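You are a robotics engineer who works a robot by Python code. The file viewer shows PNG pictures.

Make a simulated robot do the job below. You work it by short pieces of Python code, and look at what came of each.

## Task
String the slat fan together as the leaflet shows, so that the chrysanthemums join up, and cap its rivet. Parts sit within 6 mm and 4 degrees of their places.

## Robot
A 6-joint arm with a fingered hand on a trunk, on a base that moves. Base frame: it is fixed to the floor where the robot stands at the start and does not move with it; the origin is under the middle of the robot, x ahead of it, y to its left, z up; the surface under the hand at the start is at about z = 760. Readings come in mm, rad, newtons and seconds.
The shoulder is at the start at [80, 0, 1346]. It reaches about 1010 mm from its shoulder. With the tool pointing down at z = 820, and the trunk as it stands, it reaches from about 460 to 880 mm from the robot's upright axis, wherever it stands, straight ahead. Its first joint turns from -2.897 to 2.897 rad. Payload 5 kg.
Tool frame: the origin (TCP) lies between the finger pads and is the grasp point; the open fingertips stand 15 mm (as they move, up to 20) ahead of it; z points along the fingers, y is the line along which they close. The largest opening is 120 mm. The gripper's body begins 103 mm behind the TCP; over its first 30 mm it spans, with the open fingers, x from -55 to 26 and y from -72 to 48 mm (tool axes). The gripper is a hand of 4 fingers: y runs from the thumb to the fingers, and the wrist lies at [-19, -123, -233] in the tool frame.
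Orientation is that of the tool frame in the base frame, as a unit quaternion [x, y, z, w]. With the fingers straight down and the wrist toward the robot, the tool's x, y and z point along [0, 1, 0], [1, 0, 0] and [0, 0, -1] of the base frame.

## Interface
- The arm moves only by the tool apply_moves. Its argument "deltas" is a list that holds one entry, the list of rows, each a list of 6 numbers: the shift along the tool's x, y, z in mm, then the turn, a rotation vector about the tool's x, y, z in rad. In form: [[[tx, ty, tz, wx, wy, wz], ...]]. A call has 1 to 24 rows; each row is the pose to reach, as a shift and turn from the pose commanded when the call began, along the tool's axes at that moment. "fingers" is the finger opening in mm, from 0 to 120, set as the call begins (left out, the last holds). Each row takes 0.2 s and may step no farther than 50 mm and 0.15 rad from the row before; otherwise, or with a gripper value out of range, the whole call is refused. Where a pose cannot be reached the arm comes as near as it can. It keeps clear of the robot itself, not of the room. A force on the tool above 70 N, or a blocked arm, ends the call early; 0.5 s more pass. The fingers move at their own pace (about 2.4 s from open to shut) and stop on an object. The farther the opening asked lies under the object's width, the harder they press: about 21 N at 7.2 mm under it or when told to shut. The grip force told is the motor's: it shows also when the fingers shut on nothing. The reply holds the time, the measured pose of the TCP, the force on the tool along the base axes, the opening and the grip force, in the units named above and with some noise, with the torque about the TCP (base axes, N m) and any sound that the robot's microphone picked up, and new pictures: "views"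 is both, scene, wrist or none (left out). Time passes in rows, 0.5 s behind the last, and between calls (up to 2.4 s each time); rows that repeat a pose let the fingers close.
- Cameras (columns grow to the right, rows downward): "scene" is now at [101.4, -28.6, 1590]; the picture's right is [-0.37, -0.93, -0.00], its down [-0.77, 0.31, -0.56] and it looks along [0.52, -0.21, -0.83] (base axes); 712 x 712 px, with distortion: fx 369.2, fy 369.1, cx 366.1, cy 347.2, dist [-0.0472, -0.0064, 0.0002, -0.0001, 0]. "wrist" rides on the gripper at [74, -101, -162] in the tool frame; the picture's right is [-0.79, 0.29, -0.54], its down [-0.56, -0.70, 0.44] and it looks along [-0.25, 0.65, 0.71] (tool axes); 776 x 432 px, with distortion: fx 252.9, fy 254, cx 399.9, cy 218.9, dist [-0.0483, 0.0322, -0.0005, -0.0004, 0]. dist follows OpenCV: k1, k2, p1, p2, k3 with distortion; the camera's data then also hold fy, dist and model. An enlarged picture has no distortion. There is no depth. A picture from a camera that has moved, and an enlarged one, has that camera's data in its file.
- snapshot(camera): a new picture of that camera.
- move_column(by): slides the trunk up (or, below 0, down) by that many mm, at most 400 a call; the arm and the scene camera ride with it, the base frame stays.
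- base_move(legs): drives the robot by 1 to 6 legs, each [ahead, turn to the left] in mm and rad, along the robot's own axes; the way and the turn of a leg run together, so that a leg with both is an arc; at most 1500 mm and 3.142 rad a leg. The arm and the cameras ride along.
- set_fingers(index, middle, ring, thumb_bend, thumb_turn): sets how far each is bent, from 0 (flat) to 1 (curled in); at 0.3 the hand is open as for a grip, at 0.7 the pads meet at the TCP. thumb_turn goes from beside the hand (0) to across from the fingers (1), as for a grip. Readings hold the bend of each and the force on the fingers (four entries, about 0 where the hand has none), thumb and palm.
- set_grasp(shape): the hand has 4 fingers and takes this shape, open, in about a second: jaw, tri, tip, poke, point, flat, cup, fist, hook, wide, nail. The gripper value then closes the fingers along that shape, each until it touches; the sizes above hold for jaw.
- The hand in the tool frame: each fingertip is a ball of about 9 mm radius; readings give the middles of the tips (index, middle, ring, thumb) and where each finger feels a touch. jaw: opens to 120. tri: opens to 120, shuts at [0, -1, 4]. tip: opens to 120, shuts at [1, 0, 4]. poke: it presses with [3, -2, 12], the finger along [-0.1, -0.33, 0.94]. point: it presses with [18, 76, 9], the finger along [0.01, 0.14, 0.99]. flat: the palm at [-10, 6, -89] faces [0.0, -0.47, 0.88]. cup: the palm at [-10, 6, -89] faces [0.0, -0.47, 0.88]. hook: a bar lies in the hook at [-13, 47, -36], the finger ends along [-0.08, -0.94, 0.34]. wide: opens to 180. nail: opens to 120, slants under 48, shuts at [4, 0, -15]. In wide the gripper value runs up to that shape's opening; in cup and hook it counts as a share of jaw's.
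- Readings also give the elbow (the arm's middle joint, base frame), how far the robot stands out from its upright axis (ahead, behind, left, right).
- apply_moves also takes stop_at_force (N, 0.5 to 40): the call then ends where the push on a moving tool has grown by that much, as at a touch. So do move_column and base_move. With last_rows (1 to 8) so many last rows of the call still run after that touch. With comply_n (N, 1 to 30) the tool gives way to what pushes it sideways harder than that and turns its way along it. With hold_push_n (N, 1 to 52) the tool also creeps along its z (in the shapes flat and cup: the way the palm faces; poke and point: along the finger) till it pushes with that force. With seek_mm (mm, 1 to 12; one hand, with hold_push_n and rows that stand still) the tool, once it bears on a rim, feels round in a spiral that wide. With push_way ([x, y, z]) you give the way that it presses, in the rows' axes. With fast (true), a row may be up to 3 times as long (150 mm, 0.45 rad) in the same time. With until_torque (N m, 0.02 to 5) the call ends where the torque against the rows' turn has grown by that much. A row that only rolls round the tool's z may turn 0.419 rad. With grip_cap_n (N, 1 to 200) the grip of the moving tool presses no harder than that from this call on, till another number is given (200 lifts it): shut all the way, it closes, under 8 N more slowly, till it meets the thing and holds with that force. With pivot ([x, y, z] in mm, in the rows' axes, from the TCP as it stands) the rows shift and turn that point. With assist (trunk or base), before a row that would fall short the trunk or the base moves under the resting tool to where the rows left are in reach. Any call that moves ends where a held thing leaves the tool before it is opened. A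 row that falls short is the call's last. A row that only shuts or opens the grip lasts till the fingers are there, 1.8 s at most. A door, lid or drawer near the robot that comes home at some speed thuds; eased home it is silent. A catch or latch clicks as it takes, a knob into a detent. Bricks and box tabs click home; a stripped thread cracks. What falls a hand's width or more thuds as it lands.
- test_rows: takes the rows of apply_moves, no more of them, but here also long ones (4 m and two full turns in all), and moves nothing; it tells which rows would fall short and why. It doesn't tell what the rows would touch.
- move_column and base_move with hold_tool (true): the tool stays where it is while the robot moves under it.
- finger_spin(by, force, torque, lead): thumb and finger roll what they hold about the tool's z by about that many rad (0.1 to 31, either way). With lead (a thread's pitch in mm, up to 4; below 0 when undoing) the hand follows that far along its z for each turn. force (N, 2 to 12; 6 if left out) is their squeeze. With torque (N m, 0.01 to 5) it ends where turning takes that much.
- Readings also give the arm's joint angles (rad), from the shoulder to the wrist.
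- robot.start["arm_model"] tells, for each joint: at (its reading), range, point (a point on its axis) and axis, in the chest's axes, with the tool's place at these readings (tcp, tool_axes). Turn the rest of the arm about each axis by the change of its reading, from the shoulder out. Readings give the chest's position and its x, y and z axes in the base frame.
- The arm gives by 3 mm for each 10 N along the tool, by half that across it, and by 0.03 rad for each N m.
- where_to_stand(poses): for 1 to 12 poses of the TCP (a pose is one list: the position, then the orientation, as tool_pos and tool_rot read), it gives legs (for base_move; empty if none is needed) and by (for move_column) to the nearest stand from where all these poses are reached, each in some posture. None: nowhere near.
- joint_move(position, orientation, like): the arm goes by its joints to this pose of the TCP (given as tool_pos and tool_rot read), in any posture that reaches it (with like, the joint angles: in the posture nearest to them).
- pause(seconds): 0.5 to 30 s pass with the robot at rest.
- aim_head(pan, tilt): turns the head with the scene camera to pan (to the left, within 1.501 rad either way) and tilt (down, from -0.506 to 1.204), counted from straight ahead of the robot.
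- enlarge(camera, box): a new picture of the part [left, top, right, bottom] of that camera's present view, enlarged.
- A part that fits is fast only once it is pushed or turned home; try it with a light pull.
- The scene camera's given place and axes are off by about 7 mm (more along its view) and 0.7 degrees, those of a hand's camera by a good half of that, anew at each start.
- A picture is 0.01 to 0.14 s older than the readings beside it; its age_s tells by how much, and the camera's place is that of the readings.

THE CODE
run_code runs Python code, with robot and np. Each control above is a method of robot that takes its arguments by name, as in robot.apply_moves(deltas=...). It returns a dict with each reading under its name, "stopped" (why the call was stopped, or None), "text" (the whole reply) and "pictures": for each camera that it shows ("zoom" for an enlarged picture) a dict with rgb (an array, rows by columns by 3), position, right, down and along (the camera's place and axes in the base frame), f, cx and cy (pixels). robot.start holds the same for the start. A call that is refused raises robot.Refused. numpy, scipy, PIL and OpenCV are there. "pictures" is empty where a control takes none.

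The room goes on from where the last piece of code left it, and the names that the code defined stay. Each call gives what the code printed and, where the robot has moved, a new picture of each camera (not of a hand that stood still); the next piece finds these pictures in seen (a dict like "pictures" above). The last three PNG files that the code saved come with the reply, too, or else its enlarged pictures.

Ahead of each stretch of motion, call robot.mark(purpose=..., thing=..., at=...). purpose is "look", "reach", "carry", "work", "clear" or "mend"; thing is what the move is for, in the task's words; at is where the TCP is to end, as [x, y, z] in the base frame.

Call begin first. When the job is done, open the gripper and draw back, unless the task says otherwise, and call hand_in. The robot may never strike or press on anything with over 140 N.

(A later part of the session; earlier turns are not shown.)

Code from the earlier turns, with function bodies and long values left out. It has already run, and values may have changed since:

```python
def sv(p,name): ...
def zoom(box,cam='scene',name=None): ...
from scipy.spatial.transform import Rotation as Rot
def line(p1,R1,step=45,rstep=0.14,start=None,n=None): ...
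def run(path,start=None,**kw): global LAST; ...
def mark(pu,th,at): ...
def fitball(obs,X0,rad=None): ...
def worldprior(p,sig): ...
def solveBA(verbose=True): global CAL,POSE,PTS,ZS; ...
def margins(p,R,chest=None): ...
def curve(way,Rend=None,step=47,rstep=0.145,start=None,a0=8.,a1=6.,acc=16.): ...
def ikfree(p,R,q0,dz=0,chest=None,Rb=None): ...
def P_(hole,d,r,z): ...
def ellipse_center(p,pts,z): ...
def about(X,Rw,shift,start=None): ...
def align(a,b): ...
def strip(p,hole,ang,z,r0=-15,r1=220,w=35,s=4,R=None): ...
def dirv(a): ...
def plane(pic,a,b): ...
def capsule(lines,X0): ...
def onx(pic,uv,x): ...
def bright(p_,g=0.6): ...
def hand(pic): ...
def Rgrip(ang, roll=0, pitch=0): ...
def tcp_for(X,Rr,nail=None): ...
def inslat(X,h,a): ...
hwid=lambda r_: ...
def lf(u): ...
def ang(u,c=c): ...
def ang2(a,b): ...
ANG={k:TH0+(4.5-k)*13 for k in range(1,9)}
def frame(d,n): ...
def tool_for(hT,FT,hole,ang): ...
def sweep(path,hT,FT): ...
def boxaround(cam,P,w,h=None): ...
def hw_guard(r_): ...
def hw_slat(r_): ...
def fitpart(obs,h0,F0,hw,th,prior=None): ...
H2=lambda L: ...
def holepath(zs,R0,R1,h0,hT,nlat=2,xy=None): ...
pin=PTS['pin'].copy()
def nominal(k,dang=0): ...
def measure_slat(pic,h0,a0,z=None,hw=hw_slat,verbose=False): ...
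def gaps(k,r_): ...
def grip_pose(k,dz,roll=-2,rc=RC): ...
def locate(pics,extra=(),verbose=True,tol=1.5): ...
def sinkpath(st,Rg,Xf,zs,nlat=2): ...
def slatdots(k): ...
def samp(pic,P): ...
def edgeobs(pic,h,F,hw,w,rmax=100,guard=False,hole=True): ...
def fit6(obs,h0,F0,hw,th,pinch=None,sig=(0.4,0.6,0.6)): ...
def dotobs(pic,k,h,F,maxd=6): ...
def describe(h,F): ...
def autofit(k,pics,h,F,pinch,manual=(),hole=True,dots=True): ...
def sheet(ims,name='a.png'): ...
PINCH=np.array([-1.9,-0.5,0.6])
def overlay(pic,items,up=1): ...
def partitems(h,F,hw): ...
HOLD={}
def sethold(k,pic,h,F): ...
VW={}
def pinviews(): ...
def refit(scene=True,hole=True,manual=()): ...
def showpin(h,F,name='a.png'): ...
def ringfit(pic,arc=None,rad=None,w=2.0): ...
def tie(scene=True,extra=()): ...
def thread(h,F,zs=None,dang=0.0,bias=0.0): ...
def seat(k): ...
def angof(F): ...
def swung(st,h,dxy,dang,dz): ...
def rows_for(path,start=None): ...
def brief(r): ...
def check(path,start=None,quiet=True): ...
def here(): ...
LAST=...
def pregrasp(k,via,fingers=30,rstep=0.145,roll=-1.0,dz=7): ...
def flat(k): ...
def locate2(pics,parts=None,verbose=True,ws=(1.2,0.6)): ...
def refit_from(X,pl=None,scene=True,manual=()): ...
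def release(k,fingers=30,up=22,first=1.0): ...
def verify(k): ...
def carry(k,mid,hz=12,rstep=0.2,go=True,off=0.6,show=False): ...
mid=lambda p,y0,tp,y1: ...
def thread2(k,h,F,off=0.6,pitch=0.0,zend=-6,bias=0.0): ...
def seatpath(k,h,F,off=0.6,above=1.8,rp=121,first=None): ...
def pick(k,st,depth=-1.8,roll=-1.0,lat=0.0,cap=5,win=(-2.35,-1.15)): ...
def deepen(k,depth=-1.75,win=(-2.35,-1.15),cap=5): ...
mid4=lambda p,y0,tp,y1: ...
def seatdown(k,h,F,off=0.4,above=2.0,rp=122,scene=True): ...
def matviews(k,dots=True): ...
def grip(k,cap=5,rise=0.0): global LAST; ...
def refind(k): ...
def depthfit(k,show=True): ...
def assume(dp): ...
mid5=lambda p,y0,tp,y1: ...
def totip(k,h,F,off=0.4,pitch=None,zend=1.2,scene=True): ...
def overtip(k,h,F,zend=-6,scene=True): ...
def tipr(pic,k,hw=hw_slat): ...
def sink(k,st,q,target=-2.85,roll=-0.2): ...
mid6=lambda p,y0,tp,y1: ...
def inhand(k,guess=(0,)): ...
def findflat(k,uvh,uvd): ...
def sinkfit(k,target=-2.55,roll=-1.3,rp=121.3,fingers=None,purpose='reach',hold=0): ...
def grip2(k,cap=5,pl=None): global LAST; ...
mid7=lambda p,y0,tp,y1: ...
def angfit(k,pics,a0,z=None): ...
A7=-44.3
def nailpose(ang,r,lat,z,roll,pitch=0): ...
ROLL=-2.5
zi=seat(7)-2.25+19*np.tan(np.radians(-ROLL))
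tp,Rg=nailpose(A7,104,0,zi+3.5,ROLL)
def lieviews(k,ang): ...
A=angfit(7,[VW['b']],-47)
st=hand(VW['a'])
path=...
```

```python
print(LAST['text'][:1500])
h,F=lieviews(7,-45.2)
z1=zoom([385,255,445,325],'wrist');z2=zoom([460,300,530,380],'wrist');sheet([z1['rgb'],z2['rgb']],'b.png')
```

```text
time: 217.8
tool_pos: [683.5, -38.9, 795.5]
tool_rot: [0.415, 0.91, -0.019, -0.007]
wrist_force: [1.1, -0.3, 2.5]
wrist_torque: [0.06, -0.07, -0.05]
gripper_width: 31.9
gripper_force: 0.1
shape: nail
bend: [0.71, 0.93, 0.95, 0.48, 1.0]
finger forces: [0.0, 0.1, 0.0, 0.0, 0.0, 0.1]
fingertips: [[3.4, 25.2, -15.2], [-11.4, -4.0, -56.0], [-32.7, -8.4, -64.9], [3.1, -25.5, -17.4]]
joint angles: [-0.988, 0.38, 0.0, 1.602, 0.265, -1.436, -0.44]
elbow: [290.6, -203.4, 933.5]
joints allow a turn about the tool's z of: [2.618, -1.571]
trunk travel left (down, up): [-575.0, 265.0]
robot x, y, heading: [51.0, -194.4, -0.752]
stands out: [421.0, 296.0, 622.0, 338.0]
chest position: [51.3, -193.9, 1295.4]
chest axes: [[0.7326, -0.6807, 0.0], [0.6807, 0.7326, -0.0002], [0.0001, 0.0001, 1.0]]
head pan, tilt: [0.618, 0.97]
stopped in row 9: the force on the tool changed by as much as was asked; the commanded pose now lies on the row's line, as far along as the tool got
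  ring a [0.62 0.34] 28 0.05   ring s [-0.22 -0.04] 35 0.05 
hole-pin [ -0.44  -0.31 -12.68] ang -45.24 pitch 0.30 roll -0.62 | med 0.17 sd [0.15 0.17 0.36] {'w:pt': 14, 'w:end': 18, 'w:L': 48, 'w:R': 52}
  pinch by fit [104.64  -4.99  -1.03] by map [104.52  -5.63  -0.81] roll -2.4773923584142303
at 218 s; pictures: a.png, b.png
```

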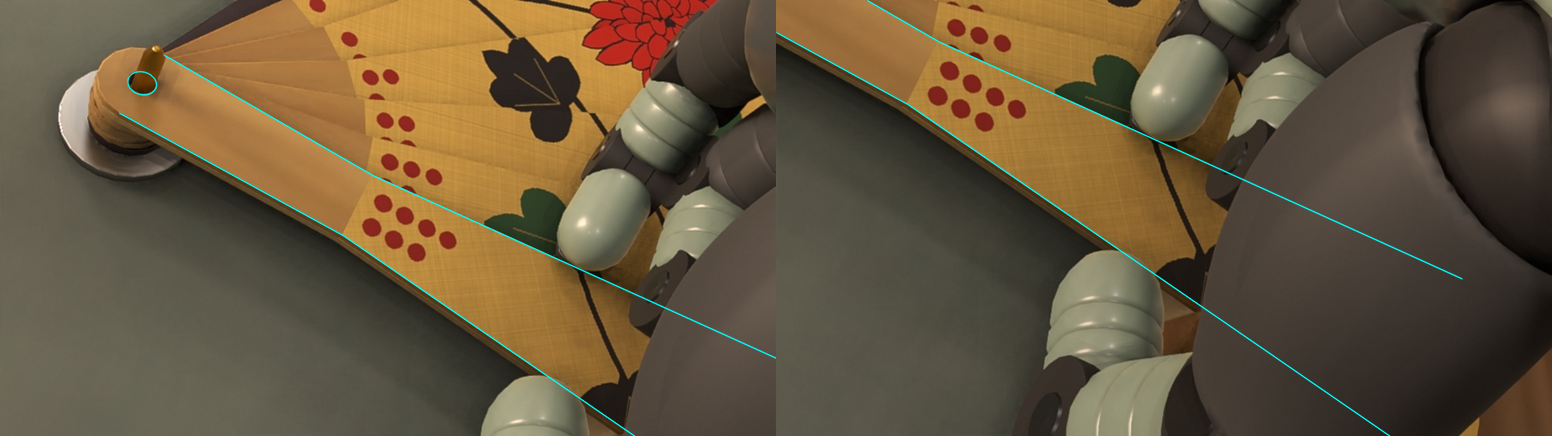

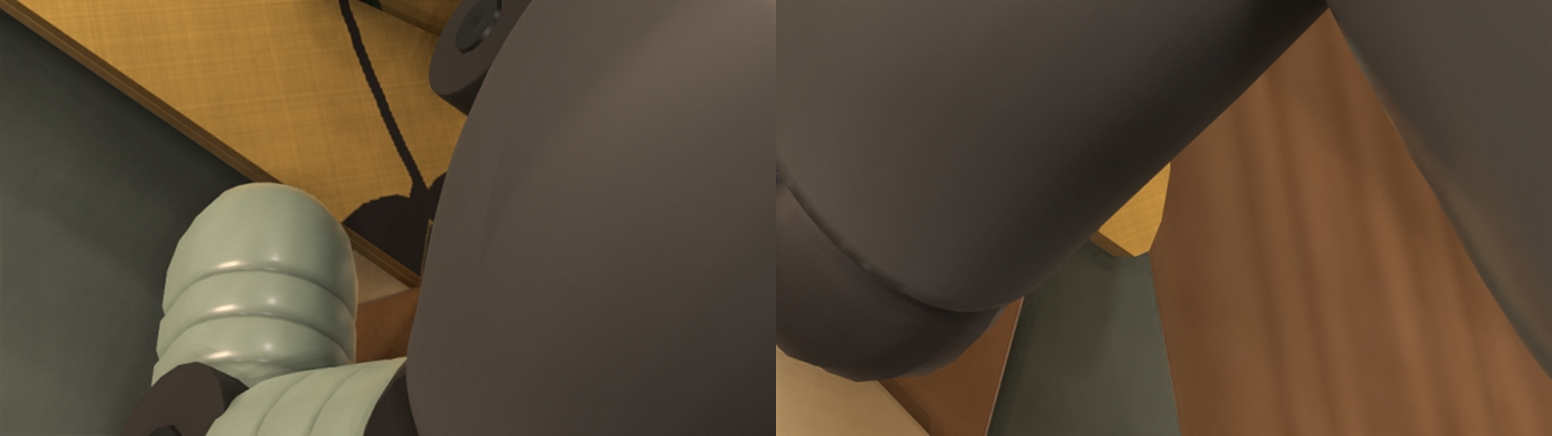

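```python
st=hand(VW['a'])
path=[swung(st,pin,(0,0),-d,-0.15) for d in (0.3,0.6,0.9,1.2,1.5,1.9,2.5,3.5,5,6.5,8,9)]
mark('mend','slat 7',path[-1][0]);run(path,start=st,stop_at_force=6)
VW['b']=zoom(boxaround('wrist',pin+55*dirv(-53)+[0,0,-10],190,125),'wrist');VW['f']=zoom([345,215,475,335],'wrist')
for a0 in (-46,-54): print(angfit(7,[VW['b']],a0))
sheet([VW['b']['rgb'],VW['f']['rgb']])
```

```text
t 220.2 pos [679.4, -42.8, 794.7] yaw 37.1 F [0.5, 1.2, 1.8] w 31.9 ff [0.3, 0.0] chest 1295.4 q6 -1.429 ['touch: [[7.9, 20.6, -6.6], -, -, -]', "stopped in row 10: the force on the tool changed by as much as was asked; the commanded pose now lies on the row's line, as far along as the tool got"]
[-44.94 -44.98 -44.99 -44.96 -45.   -45.01 -45.  ]
[-51.93 -51.31 -50.8 ]
at 220 s; pictures: scene, wrist, a.png
```

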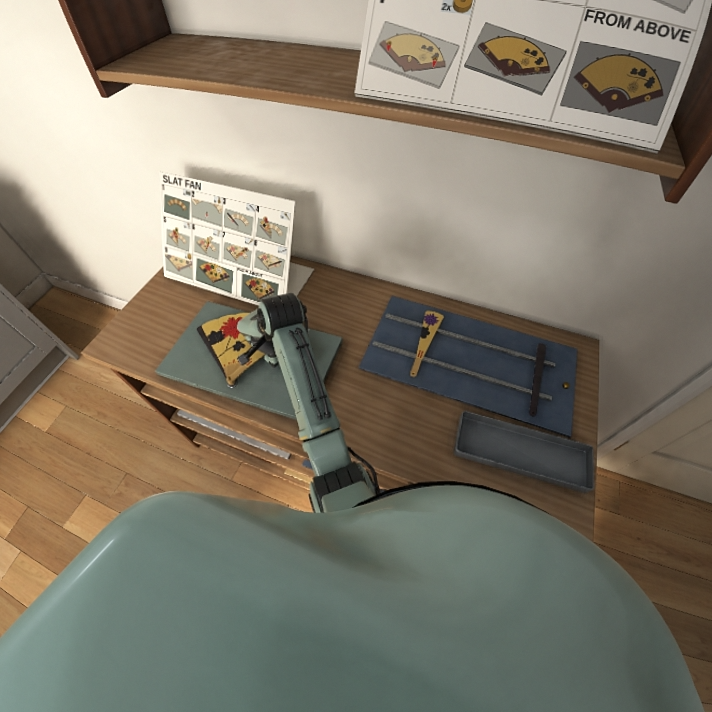

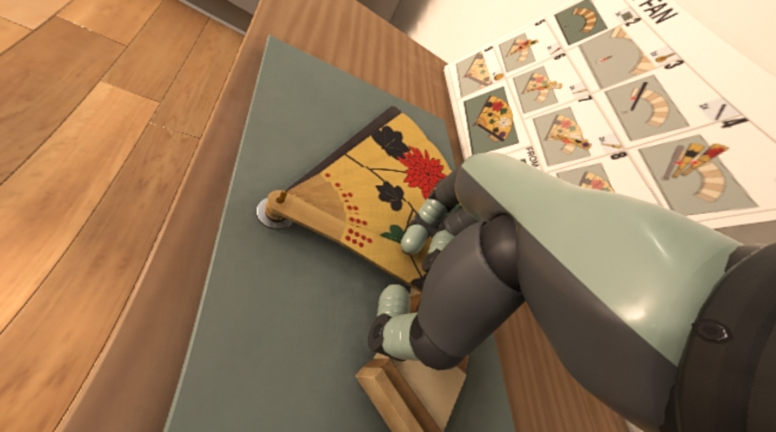

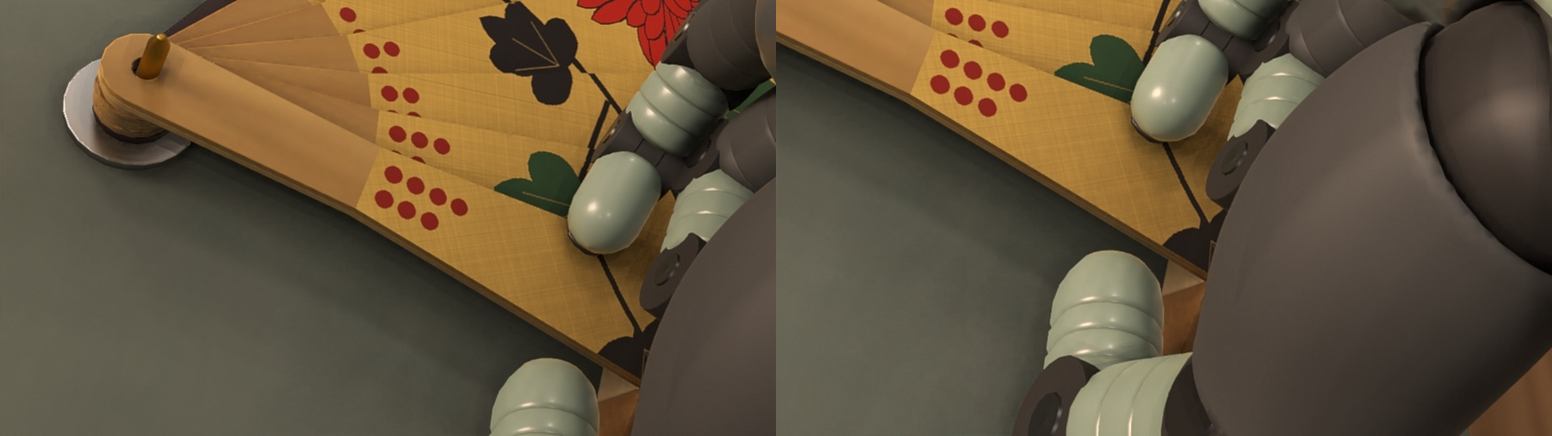

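```python
A7=-45.2;st=here();p,R=st;ROLL=-1.1
zt=seat(7)-2.2
way=[nailpose(A7,128.5,0.4,zt+d,ROLL) for d in (4.5,2.5,1.0,0)]
w=Rot.from_matrix(R.T@way[0][1]).as_rotvec()
path=[(p+[0,0,3.5],R)]+[(p+t*(way[0][0]-p)+[0,0,z],R@Rot.from_rotvec(t*w).as_matrix()) for t,z in ((0.3,5),(0.75,3))]+way
check(path)
mark('mend','slat 7',path[-1][0]);run(path,start=st,stop_at_force=2.5,fingers=35.5)
h,F=lieviews(7,A7);print(LAST['finger forces'])
```

```text
7 rows; min margins [155.17   0.57 928.44] [6 1 0]
t 221.0 pos [679.6, -42.6, 794.8] yaw 37.1 F [0.8, 0.0, 1.7] w 36.7 ff [0.0, 0.0] chest 1295.4 q6 -1.429 ["stopped in row 1: the force on the tool changed by as much as was asked; the commanded pose now lies on the row's line, as far along as the tool got"]
  ring a [0.93 0.23] 29 0.05   ring s [-0.18 -0.1 ] 35 0.06 
hole-pin [ -0.15   0.27 -12.78] ang -45.12 pitch 0.64 roll -0.77 | med 0.62 sd [0.2  0.2  0.46] {'w:pt': 14, 'w:end': 17, 'w:L': 46, 'w:R': 53}
  pinch by fit [104.26 -11.48  -1.87] by map [103.95 -11.3   -1.03] roll -2.2139479933011303
[0.0, 0.1, 0.0, 0.0, 0.0, 0.1]
at 221 s; pictures: scene, wrist, a.png
```

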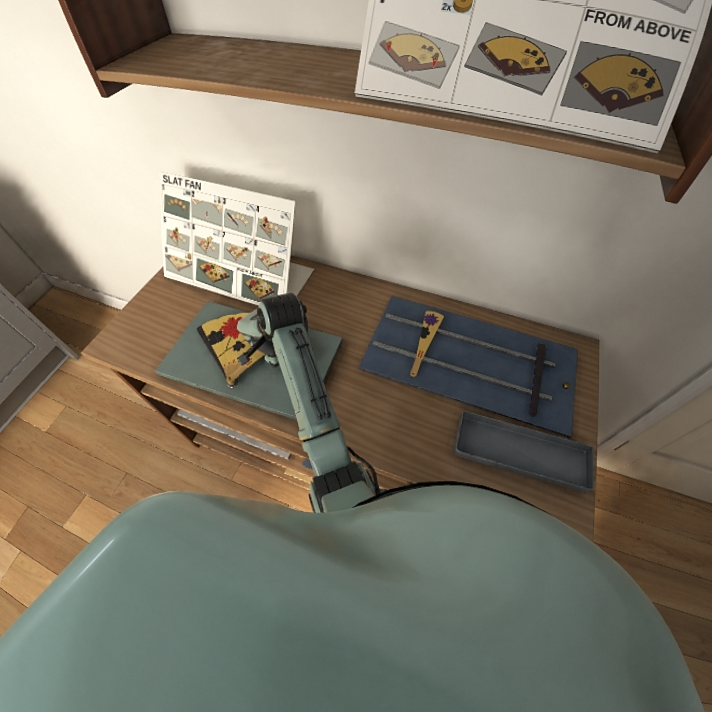

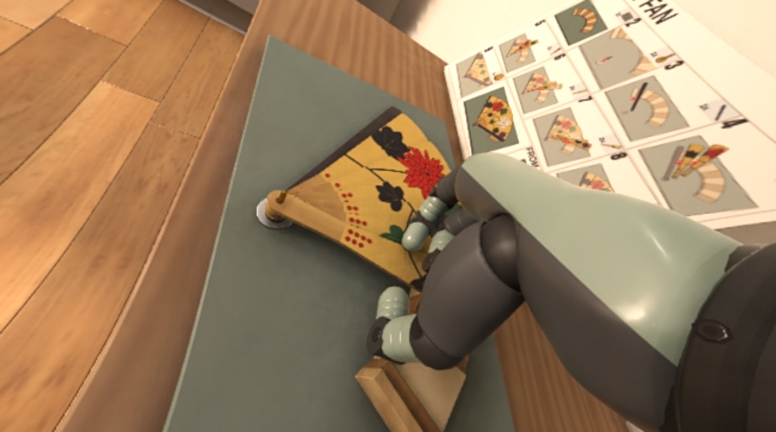

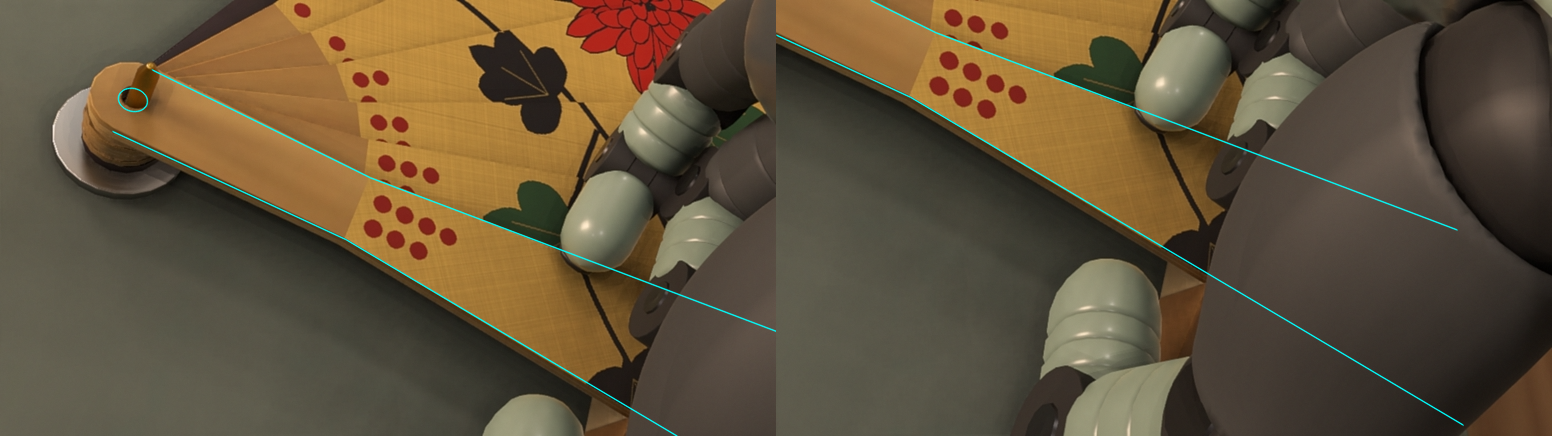

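```python
st=hand(VW['a']);p,R=st
w=Rot.from_matrix(R.T@way[0][1]).as_rotvec()
path=[(p+[0,0,3.5],R)]+[(p+t*(way[0][0]-p)+[0,0,z],R@Rot.from_rotvec(t*w).as_matrix()) for t,z in ((0.3,5),(0.75,3))]+way
mark('mend','slat 7',path[-1][0]);run(path,start=st,stop_at_force=3)
h,F=lieviews(7,A7);print(LAST['finger forces'])
```

```text
t 223.3 pos [705.9, -51.4, 795.0] yaw 44.7 F [0.2, 0.7, 1.6] w 36.7 ff [0.1, 0.1] chest 1295.4 q6 -1.412 []
  ring a [ 0.47 -0.03] 26 0.05   ring s [-0.25 -0.16] 35 0.05 
hole-pin [ -0.49   0.01 -12.3 ] ang -45.33 pitch -0.01 roll -0.06 | med 0.16 sd [0.1  0.11 0.22] {'w:pt': 13, 'w:end': 18, 'w:L': 43, 'w:R': 45}
  pinch by fit [128.69   1.03  -1.78] by map [128.3    0.37  -1.82] roll -1.07390003669492
[0.1, 0.1, 0.0, 0.0, 0.1, 0.0]
at 223 s; pictures: scene, wrist, a.png
```

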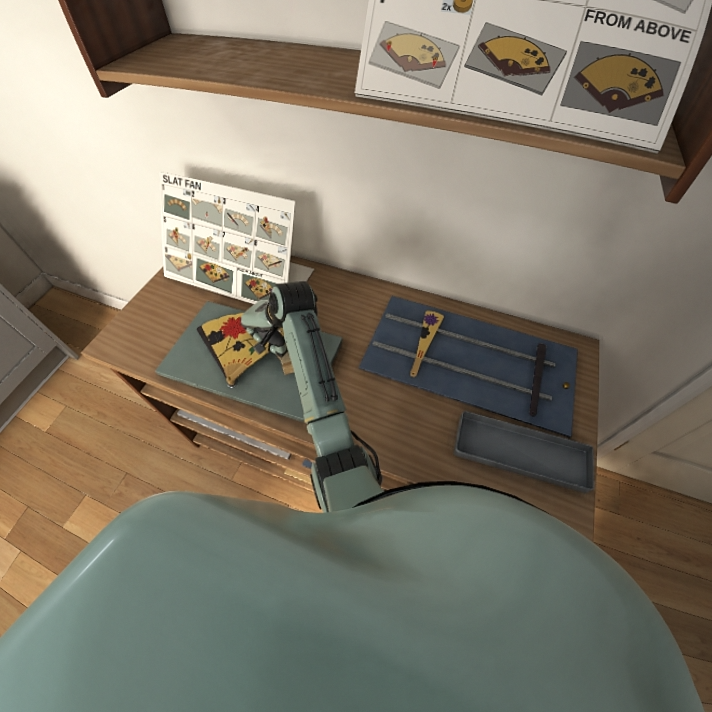

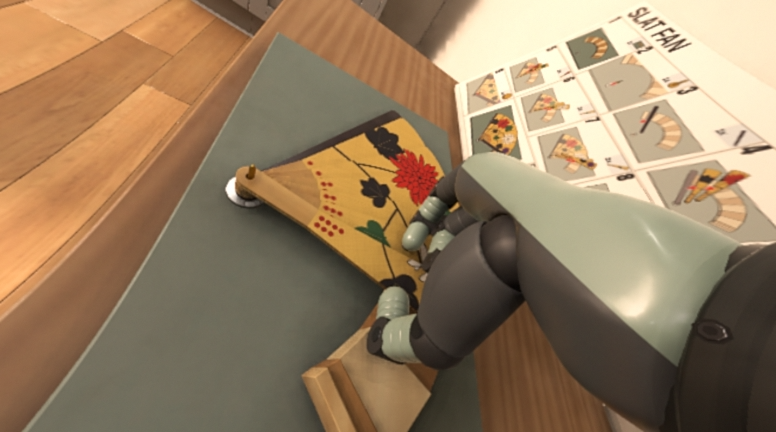

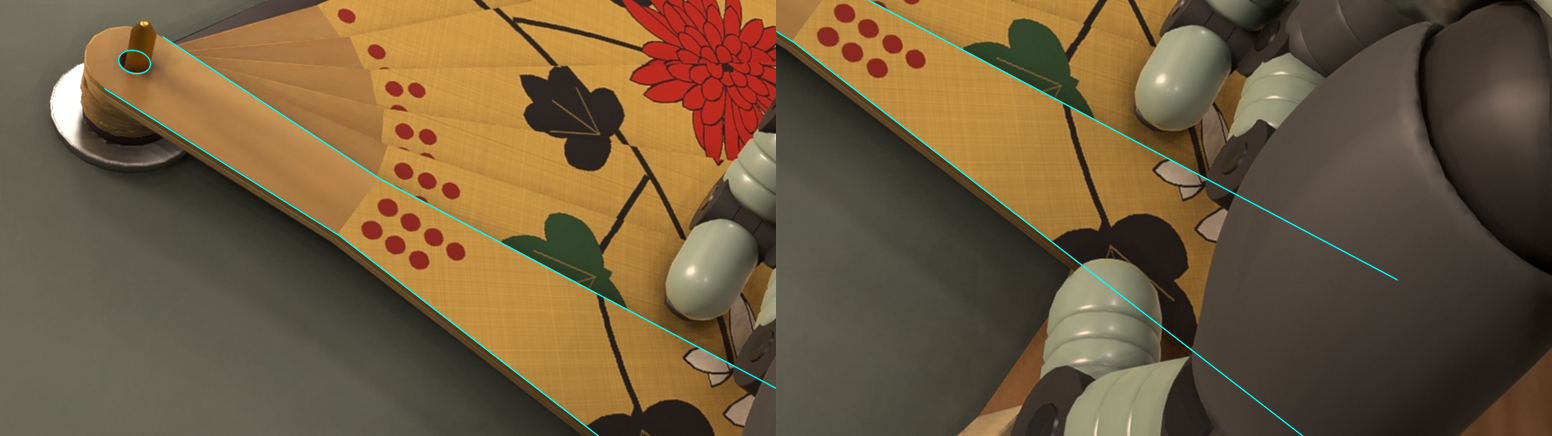

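```python
st=hand(VW['a']);p,R=st
path=[(p+[0,0,-0.75],R)]
mark('mend','slat 7',path[-1][0]);run(path,start=st)
h,F=lieviews(7,A7);print(LAST['finger forces'])
```

```text
t 223.8 pos [704.7, -51.1, 792.5] yaw 44.6 F [0.5, 0.9, 0.4] w 36.7 ff [0.0, 0.0] chest 1295.4 q6 -1.408 []
  ring a [ 0.54 -0.43] 26 0.05   ring s [-0.12 -0.06] 35 0.05 
hole-pin [ -0.56  -0.3  -11.75] ang -45.30 pitch 0.14 roll -0.18 | med 0.15 sd [0.1  0.1  0.22] {'w:pt': 13, 'w:end': 17, 'w:L': 38, 'w:R': 45}
  pinch by fit [128.72   1.12  -3.11] by map [128.51   0.25  -2.25] roll -1.1847982461198772
[0.0, 0.0, 0.0, 0.1, 0.0, 0.0]
at 224 s; pictures: scene, wrist, a.png
```

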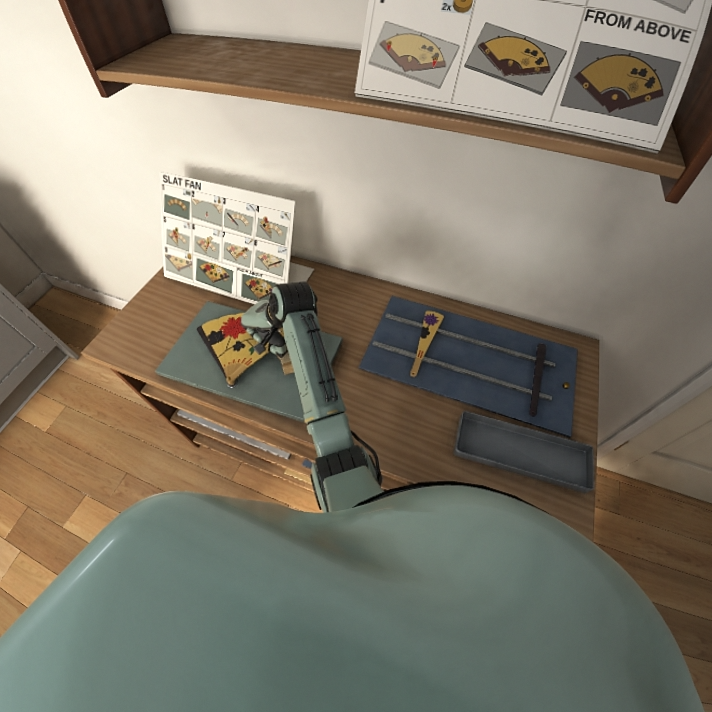

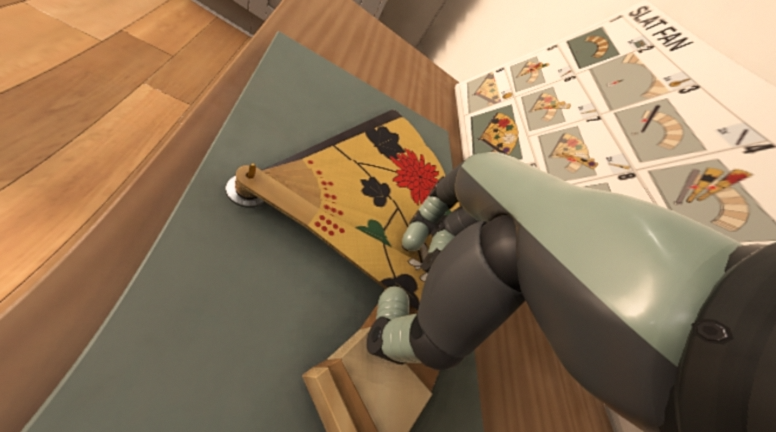

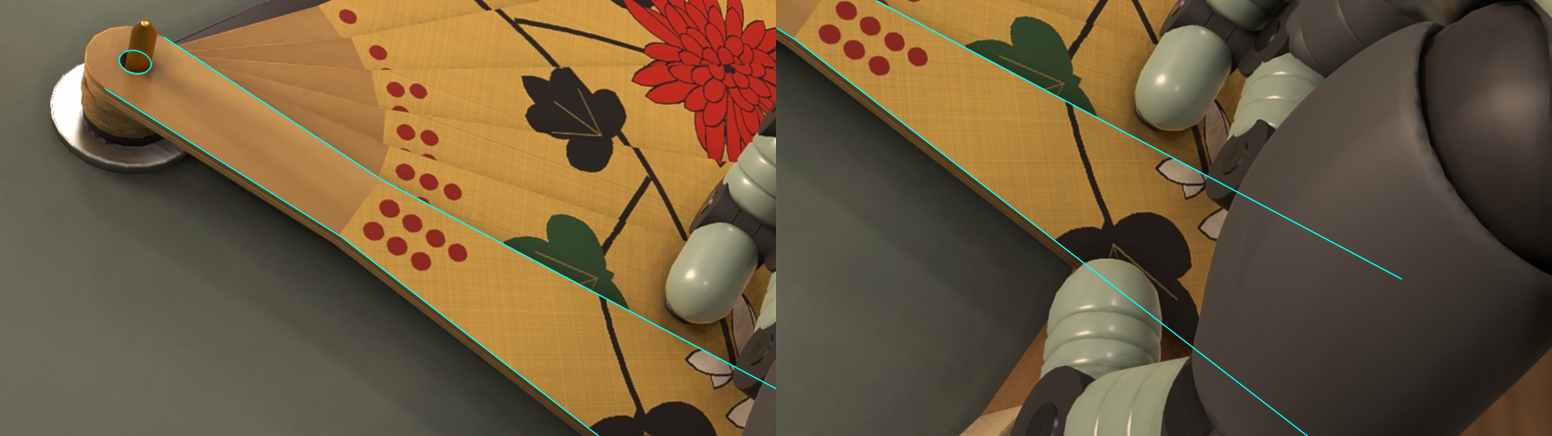

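```python
LAST=robot.apply_moves(deltas=[[[0]*6]],fingers=0,grip_cap_n=3.5);brief(LAST)
h,F=lieviews(7,A7);print(LAST['finger forces'])
```

```text
t 224.9 pos [704.6, -51.1, 792.7] yaw 44.7 F [0.4, 0.4, 0.7] w 28.5 ff [2.0, 1.9] chest 1295.4 q6 -1.408 ['mean force: [-0.11, 0.01, -0.06]', 'touch: [[-2.1, 16.1, -7.0], -, -, [-2.3, -18.6, -7.0]]']
  ring a [ 0.57 -0.46] 26 0.05   ring s [-0.1  -0.01] 35 0.05 
hole-pin [ -0.42  -0.97 -11.  ] ang -45.15 pitch -0.27 roll -0.04 | med 0.15 sd [0.11 0.11 0.24] {'w:pt': 13, 'w:end': 18, 'w:L': 42, 'w:R': 44}
  pinch by fit [128.1    1.13  -2.69] by map [128.44   0.22  -2.  ] roll -1.1696882478395307
[2.0, 0.0, 0.0, 0.1, 1.9, 0.1]
at 225 s; pictures: scene, wrist, a.png
```

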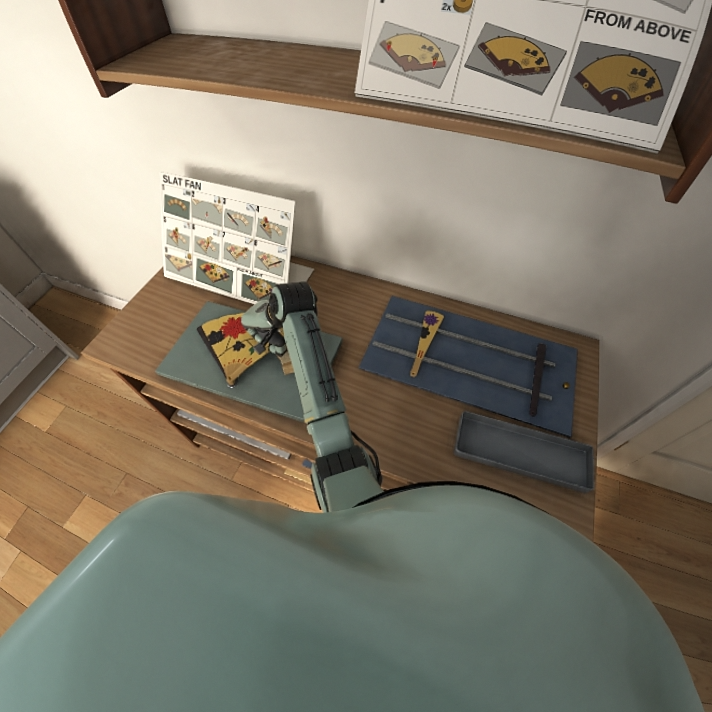

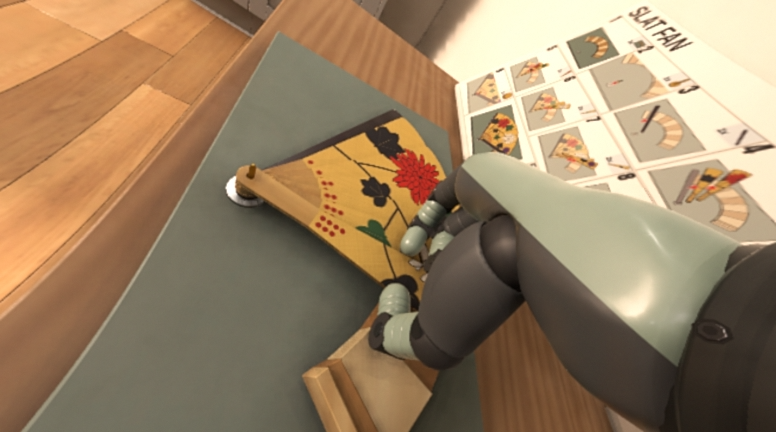

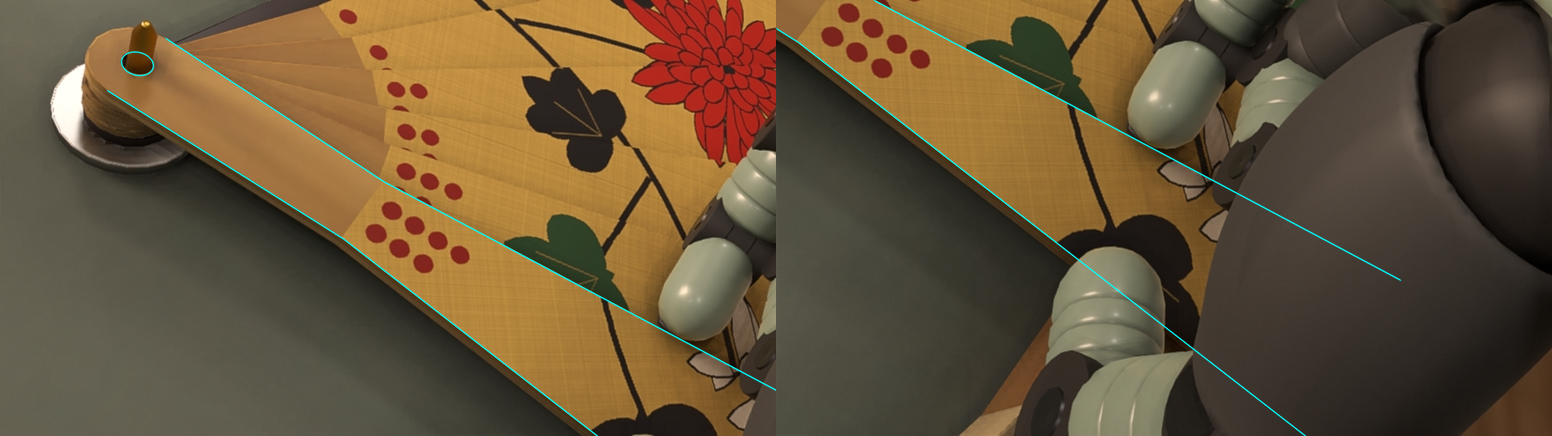

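```python
st=hand(VW['a']);D=-45.25-(ANG[7]+0.2)
path=[swung(st,pin,(0,0),-d*D,z) for d,z in ((0,1.6),(0.03,3.1),(0.17,3.4),(0.4,3.4),(0.65,3.4),(0.86,3.3),(0.97,3.1),(1,2.9))]
mark('mend','slat 7',path[-1][0]);run(path,start=st,stop_at_force=4)
h,F=lieviews(7,ANG[7]+0.2);print(LAST['finger forces'])
```

```text
t 227.0 pos [682.1, -68.3, 795.9] yaw 32.2 F [0.2, -0.4, 0.5] w 27.3 ff [3.7, 3.6] chest 1295.4 q6 -1.415 ['touch: [[-1.9, 17.6, -6.7], -, -, [-3.0, -17.7, -6.8]]']
  ring a [1.07 1.14] 29 0.05   ring s [-0.12 -0.13] 35 0.05 
hole-pin [ 0.11 -0.49 -9.73] ang -58.20 pitch 0.07 roll -0.88 | med 0.15 sd [0.14 0.09 0.25] {'w:pt': 13, 'w:end': 14, 'w:L': 46, 'w:R': 46}
  pinch by fit [127.77   0.85  -2.59] by map [128.22   0.52   0.12] roll -1.2699858603909298
[3.7, 0.0, 0.0, 0.0, 3.6, 0.0]
at 227 s; pictures: scene, wrist, a.png
```

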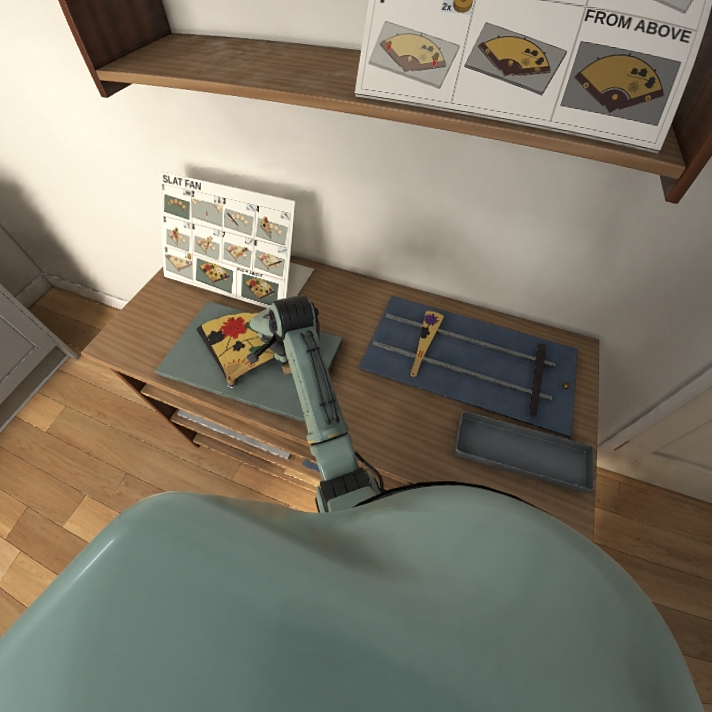

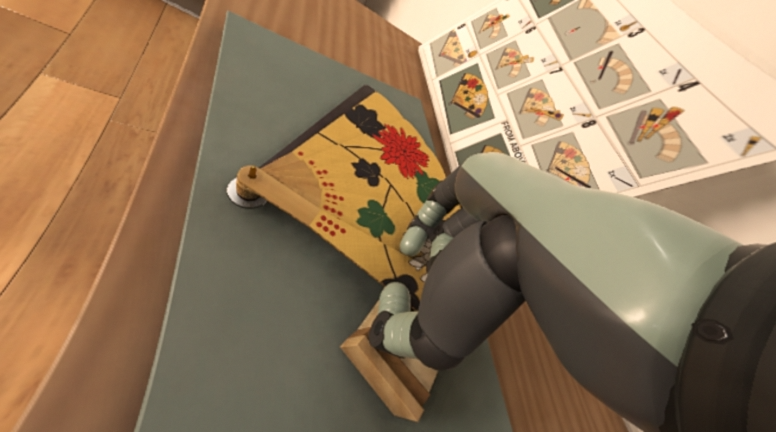

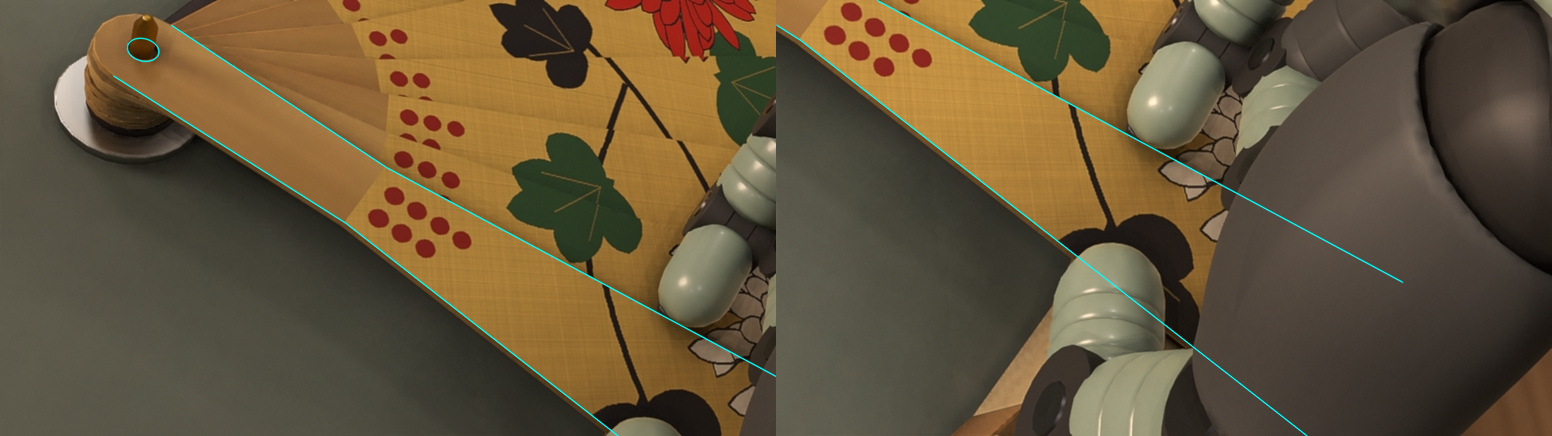

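```python
release(7,fingers=32.5,first=1.0,up=22);verify(7)
```

```text
t 228.3 pos [683.7, -68.1, 818.4] yaw 32.1 F [-0.2, -0.7, -0.2] w 32.3 ff [0.0, 0.0] chest 1295.4 q6 -1.473 []
  ring a [0.74 0.38] 29 0.05   ring s [0.26 0.12] 33 0.05 
hole-pin [ -0.21  -0.92 -10.49] ang -57.59 pitch -0.65 roll -0.11 | med 0.24 sd [0.27 0.19 0.54] {'w:pt': 7, 's:pt': 7, 'w:end': 6, 'w:L': 18, 'w:R': 25, 's:end': 6, 's:L': 6, 's:R': 25}
  nominal z -12.294960873868604 ang -58.35
at 228 s; pictures: scene, wrist, a.png, b.png
```

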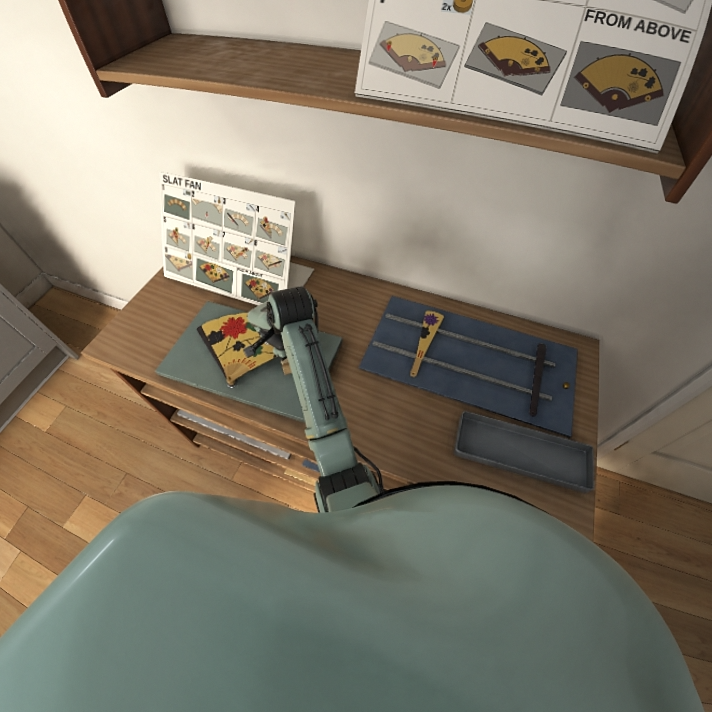

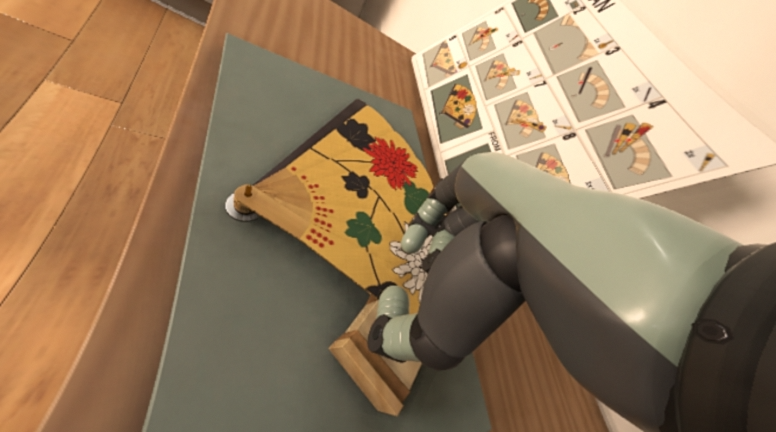

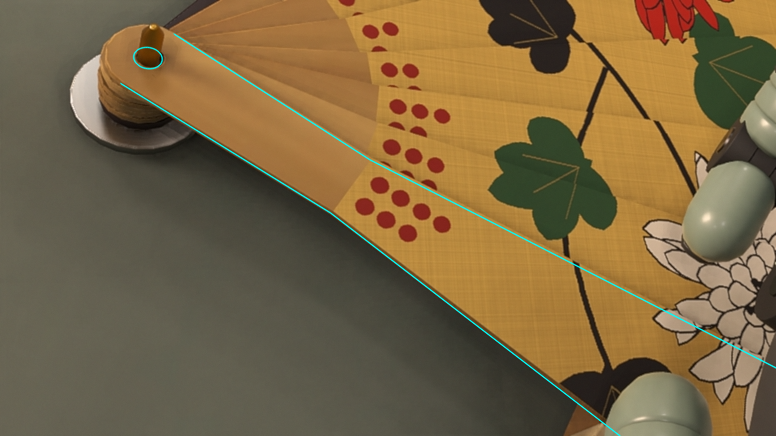

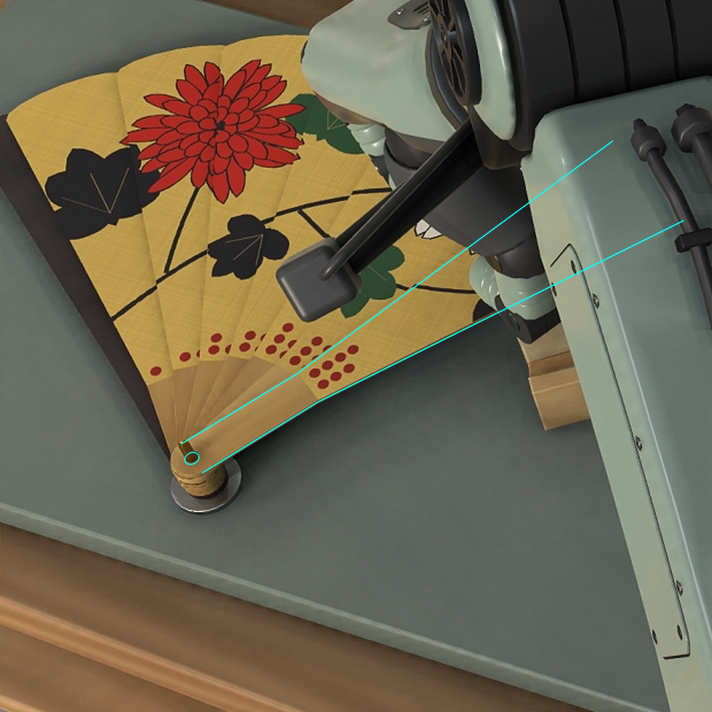

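```python
RC=119.
st=pregrasp(8,[(680,-110,830,36),(680,-260,824,50),(687,-425,797,60.5)],fingers=32.5,roll=-1.2,dz=7)
q=depthfit(8)
z=zoom(boxaround('scene',pin+110*dirv(-25)+[0,0,-15],130));it=[]
for k in (5,6,7): it+=partitems(*nominal(k),hw_slat)
sv({'rgb':overlay(z,it)},'b.png');sv(z,'c.png')
for k in (4,5,6,7): print(k,tipr(z,k))
```

```text
12 rows; min margins [ 65.2    0.24 926.34] [11  8  0]
t 231.1 pos [686.0, -456.6, 778.9] yaw 61.4 F [0.7, 0.0, 0.2] w 32.3 ff [0.0, 0.1] chest 1295.4 q6 -1.716 []
[4.0, 25.2, -14.7] [3.1, -26.5, -16.2]
w n 16 corr [-0.18 -0.78  0.2   0.64 -0.16  0.26] rms 0.17
  edges 156 corr [-0.15 -0.96  0.04  0.07 -0.4   0.12] med 0.10
  nail mid [117.82  -0.13   7.  ] yaw err -0.02 roll -0.86
hole-pin [ -29.93 -437.02  -35.46] ang -28.88 pitch 0.31 roll 0.17 | med 0.13 sd [0.08 0.16 0.28] {'w:pt': 16, 'w:hole': 20, 'w:end': 9, 'w:L': 40, 'w:R': 34}
  pinch by slat fit [118.66   0.05   6.34]
4 [209.05 209.8  210.25 195.   209.3 ]
5 [209.1  209.95 210.25 210.1  209.55]
6 [208.7  209.45 203.6  197.55 208.8 ]
7 [209.15 210.1  210.4  210.2  209.65]
at 231 s; pictures: scene, wrist, a.png, b.png, c.png
```

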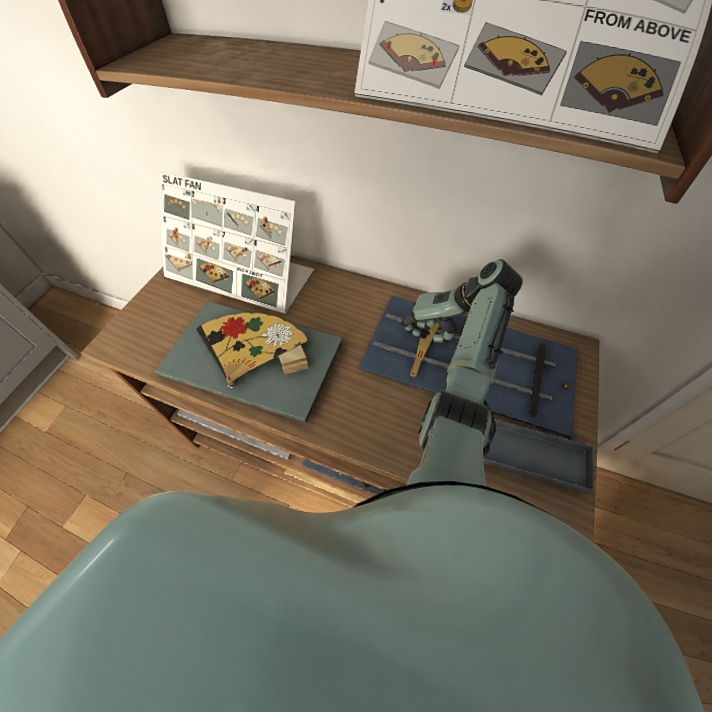

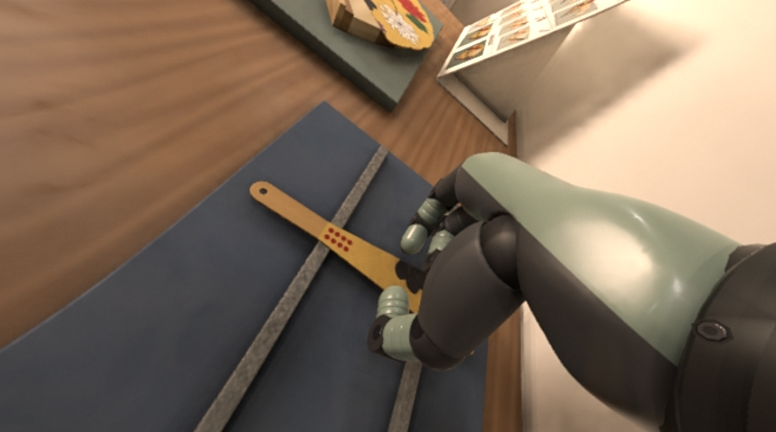

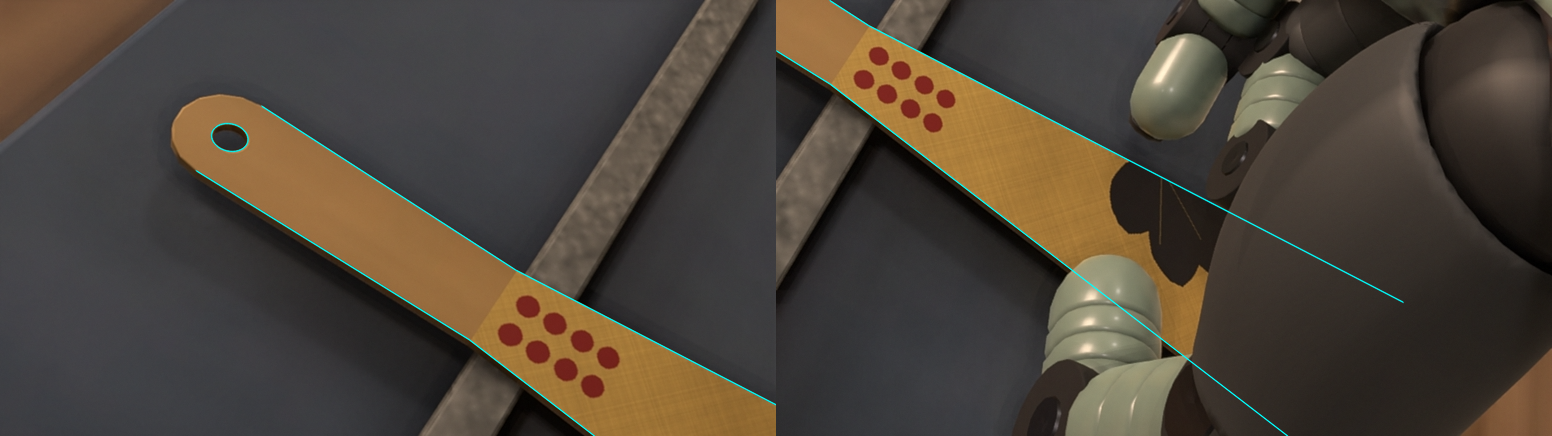

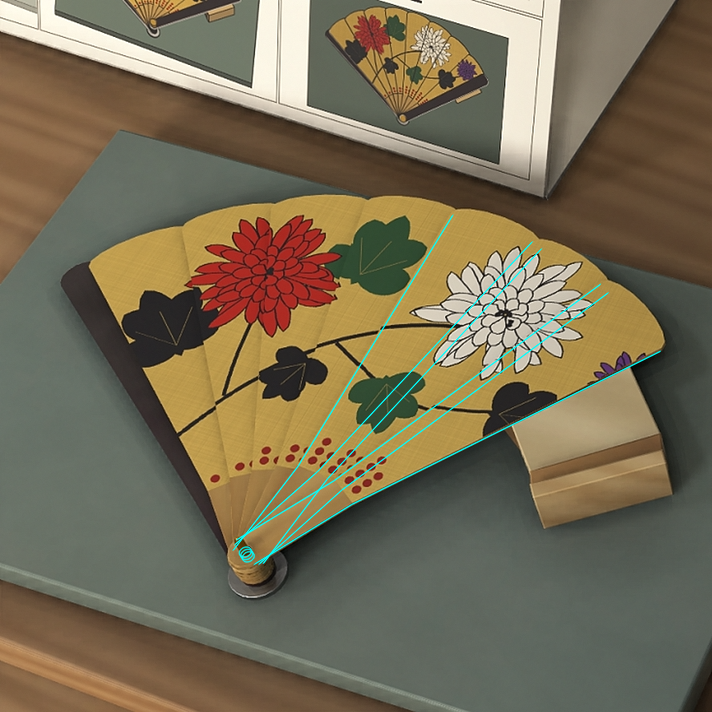

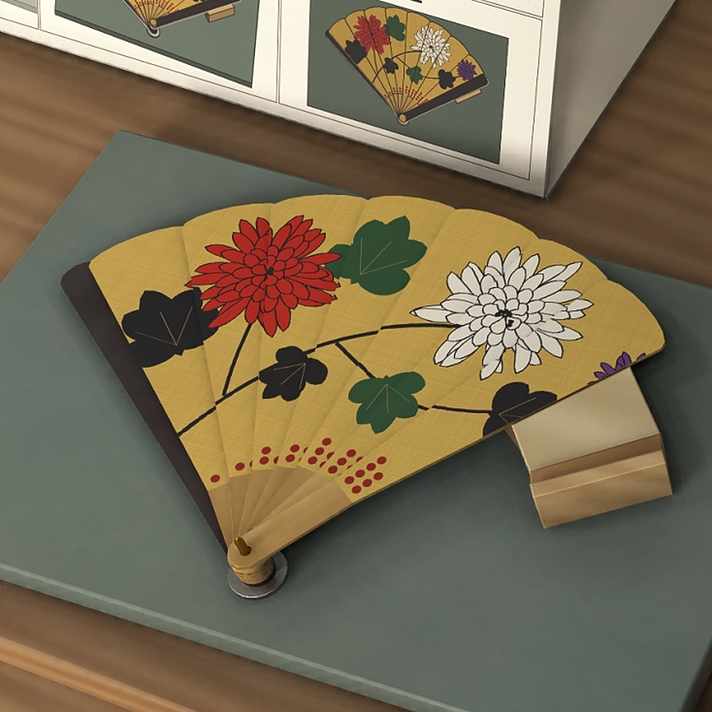

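```python
q=sinkfit(8,target=-2.75,roll=-1.25,rp=119)
if -2.95<q[2]<-2.2 and abs(q[1])<1.8: grip2(8,cap=3.5)
```

```text
hole-pin [ -29.93 -437.02  -35.45] ang -28.89 pitch 0.33 roll 0.10 | med 0.12 sd [0.08 0.16 0.28] {'w:pt': 16, 'w:hole': 20, 'w:end': 9, 'w:L': 40, 'w:R': 34}
  now [118.67   0.07   6.29]
t 232.5 pos [687.5, -455.0, 769.3] yaw 60.8 F [0.2, 0.1, -0.5] w 32.3 ff [0.1, 0.1] chest 1295.4 q6 -1.691 []
hole-pin [ -31.67 -436.76  -34.84] ang -28.81 pitch 0.21 roll 0.23 | med 0.13 sd [0.08 0.15 0.26] {'w:pt': 16, 'w:hole': 20, 'w:end': 9, 'w:L': 38, 'w:R': 35}
  pinch by slat fit [118.96   0.88  -3.18]
  roll -1.5471557852432507
at 233 s; pictures: scene, wrist, a.png
```

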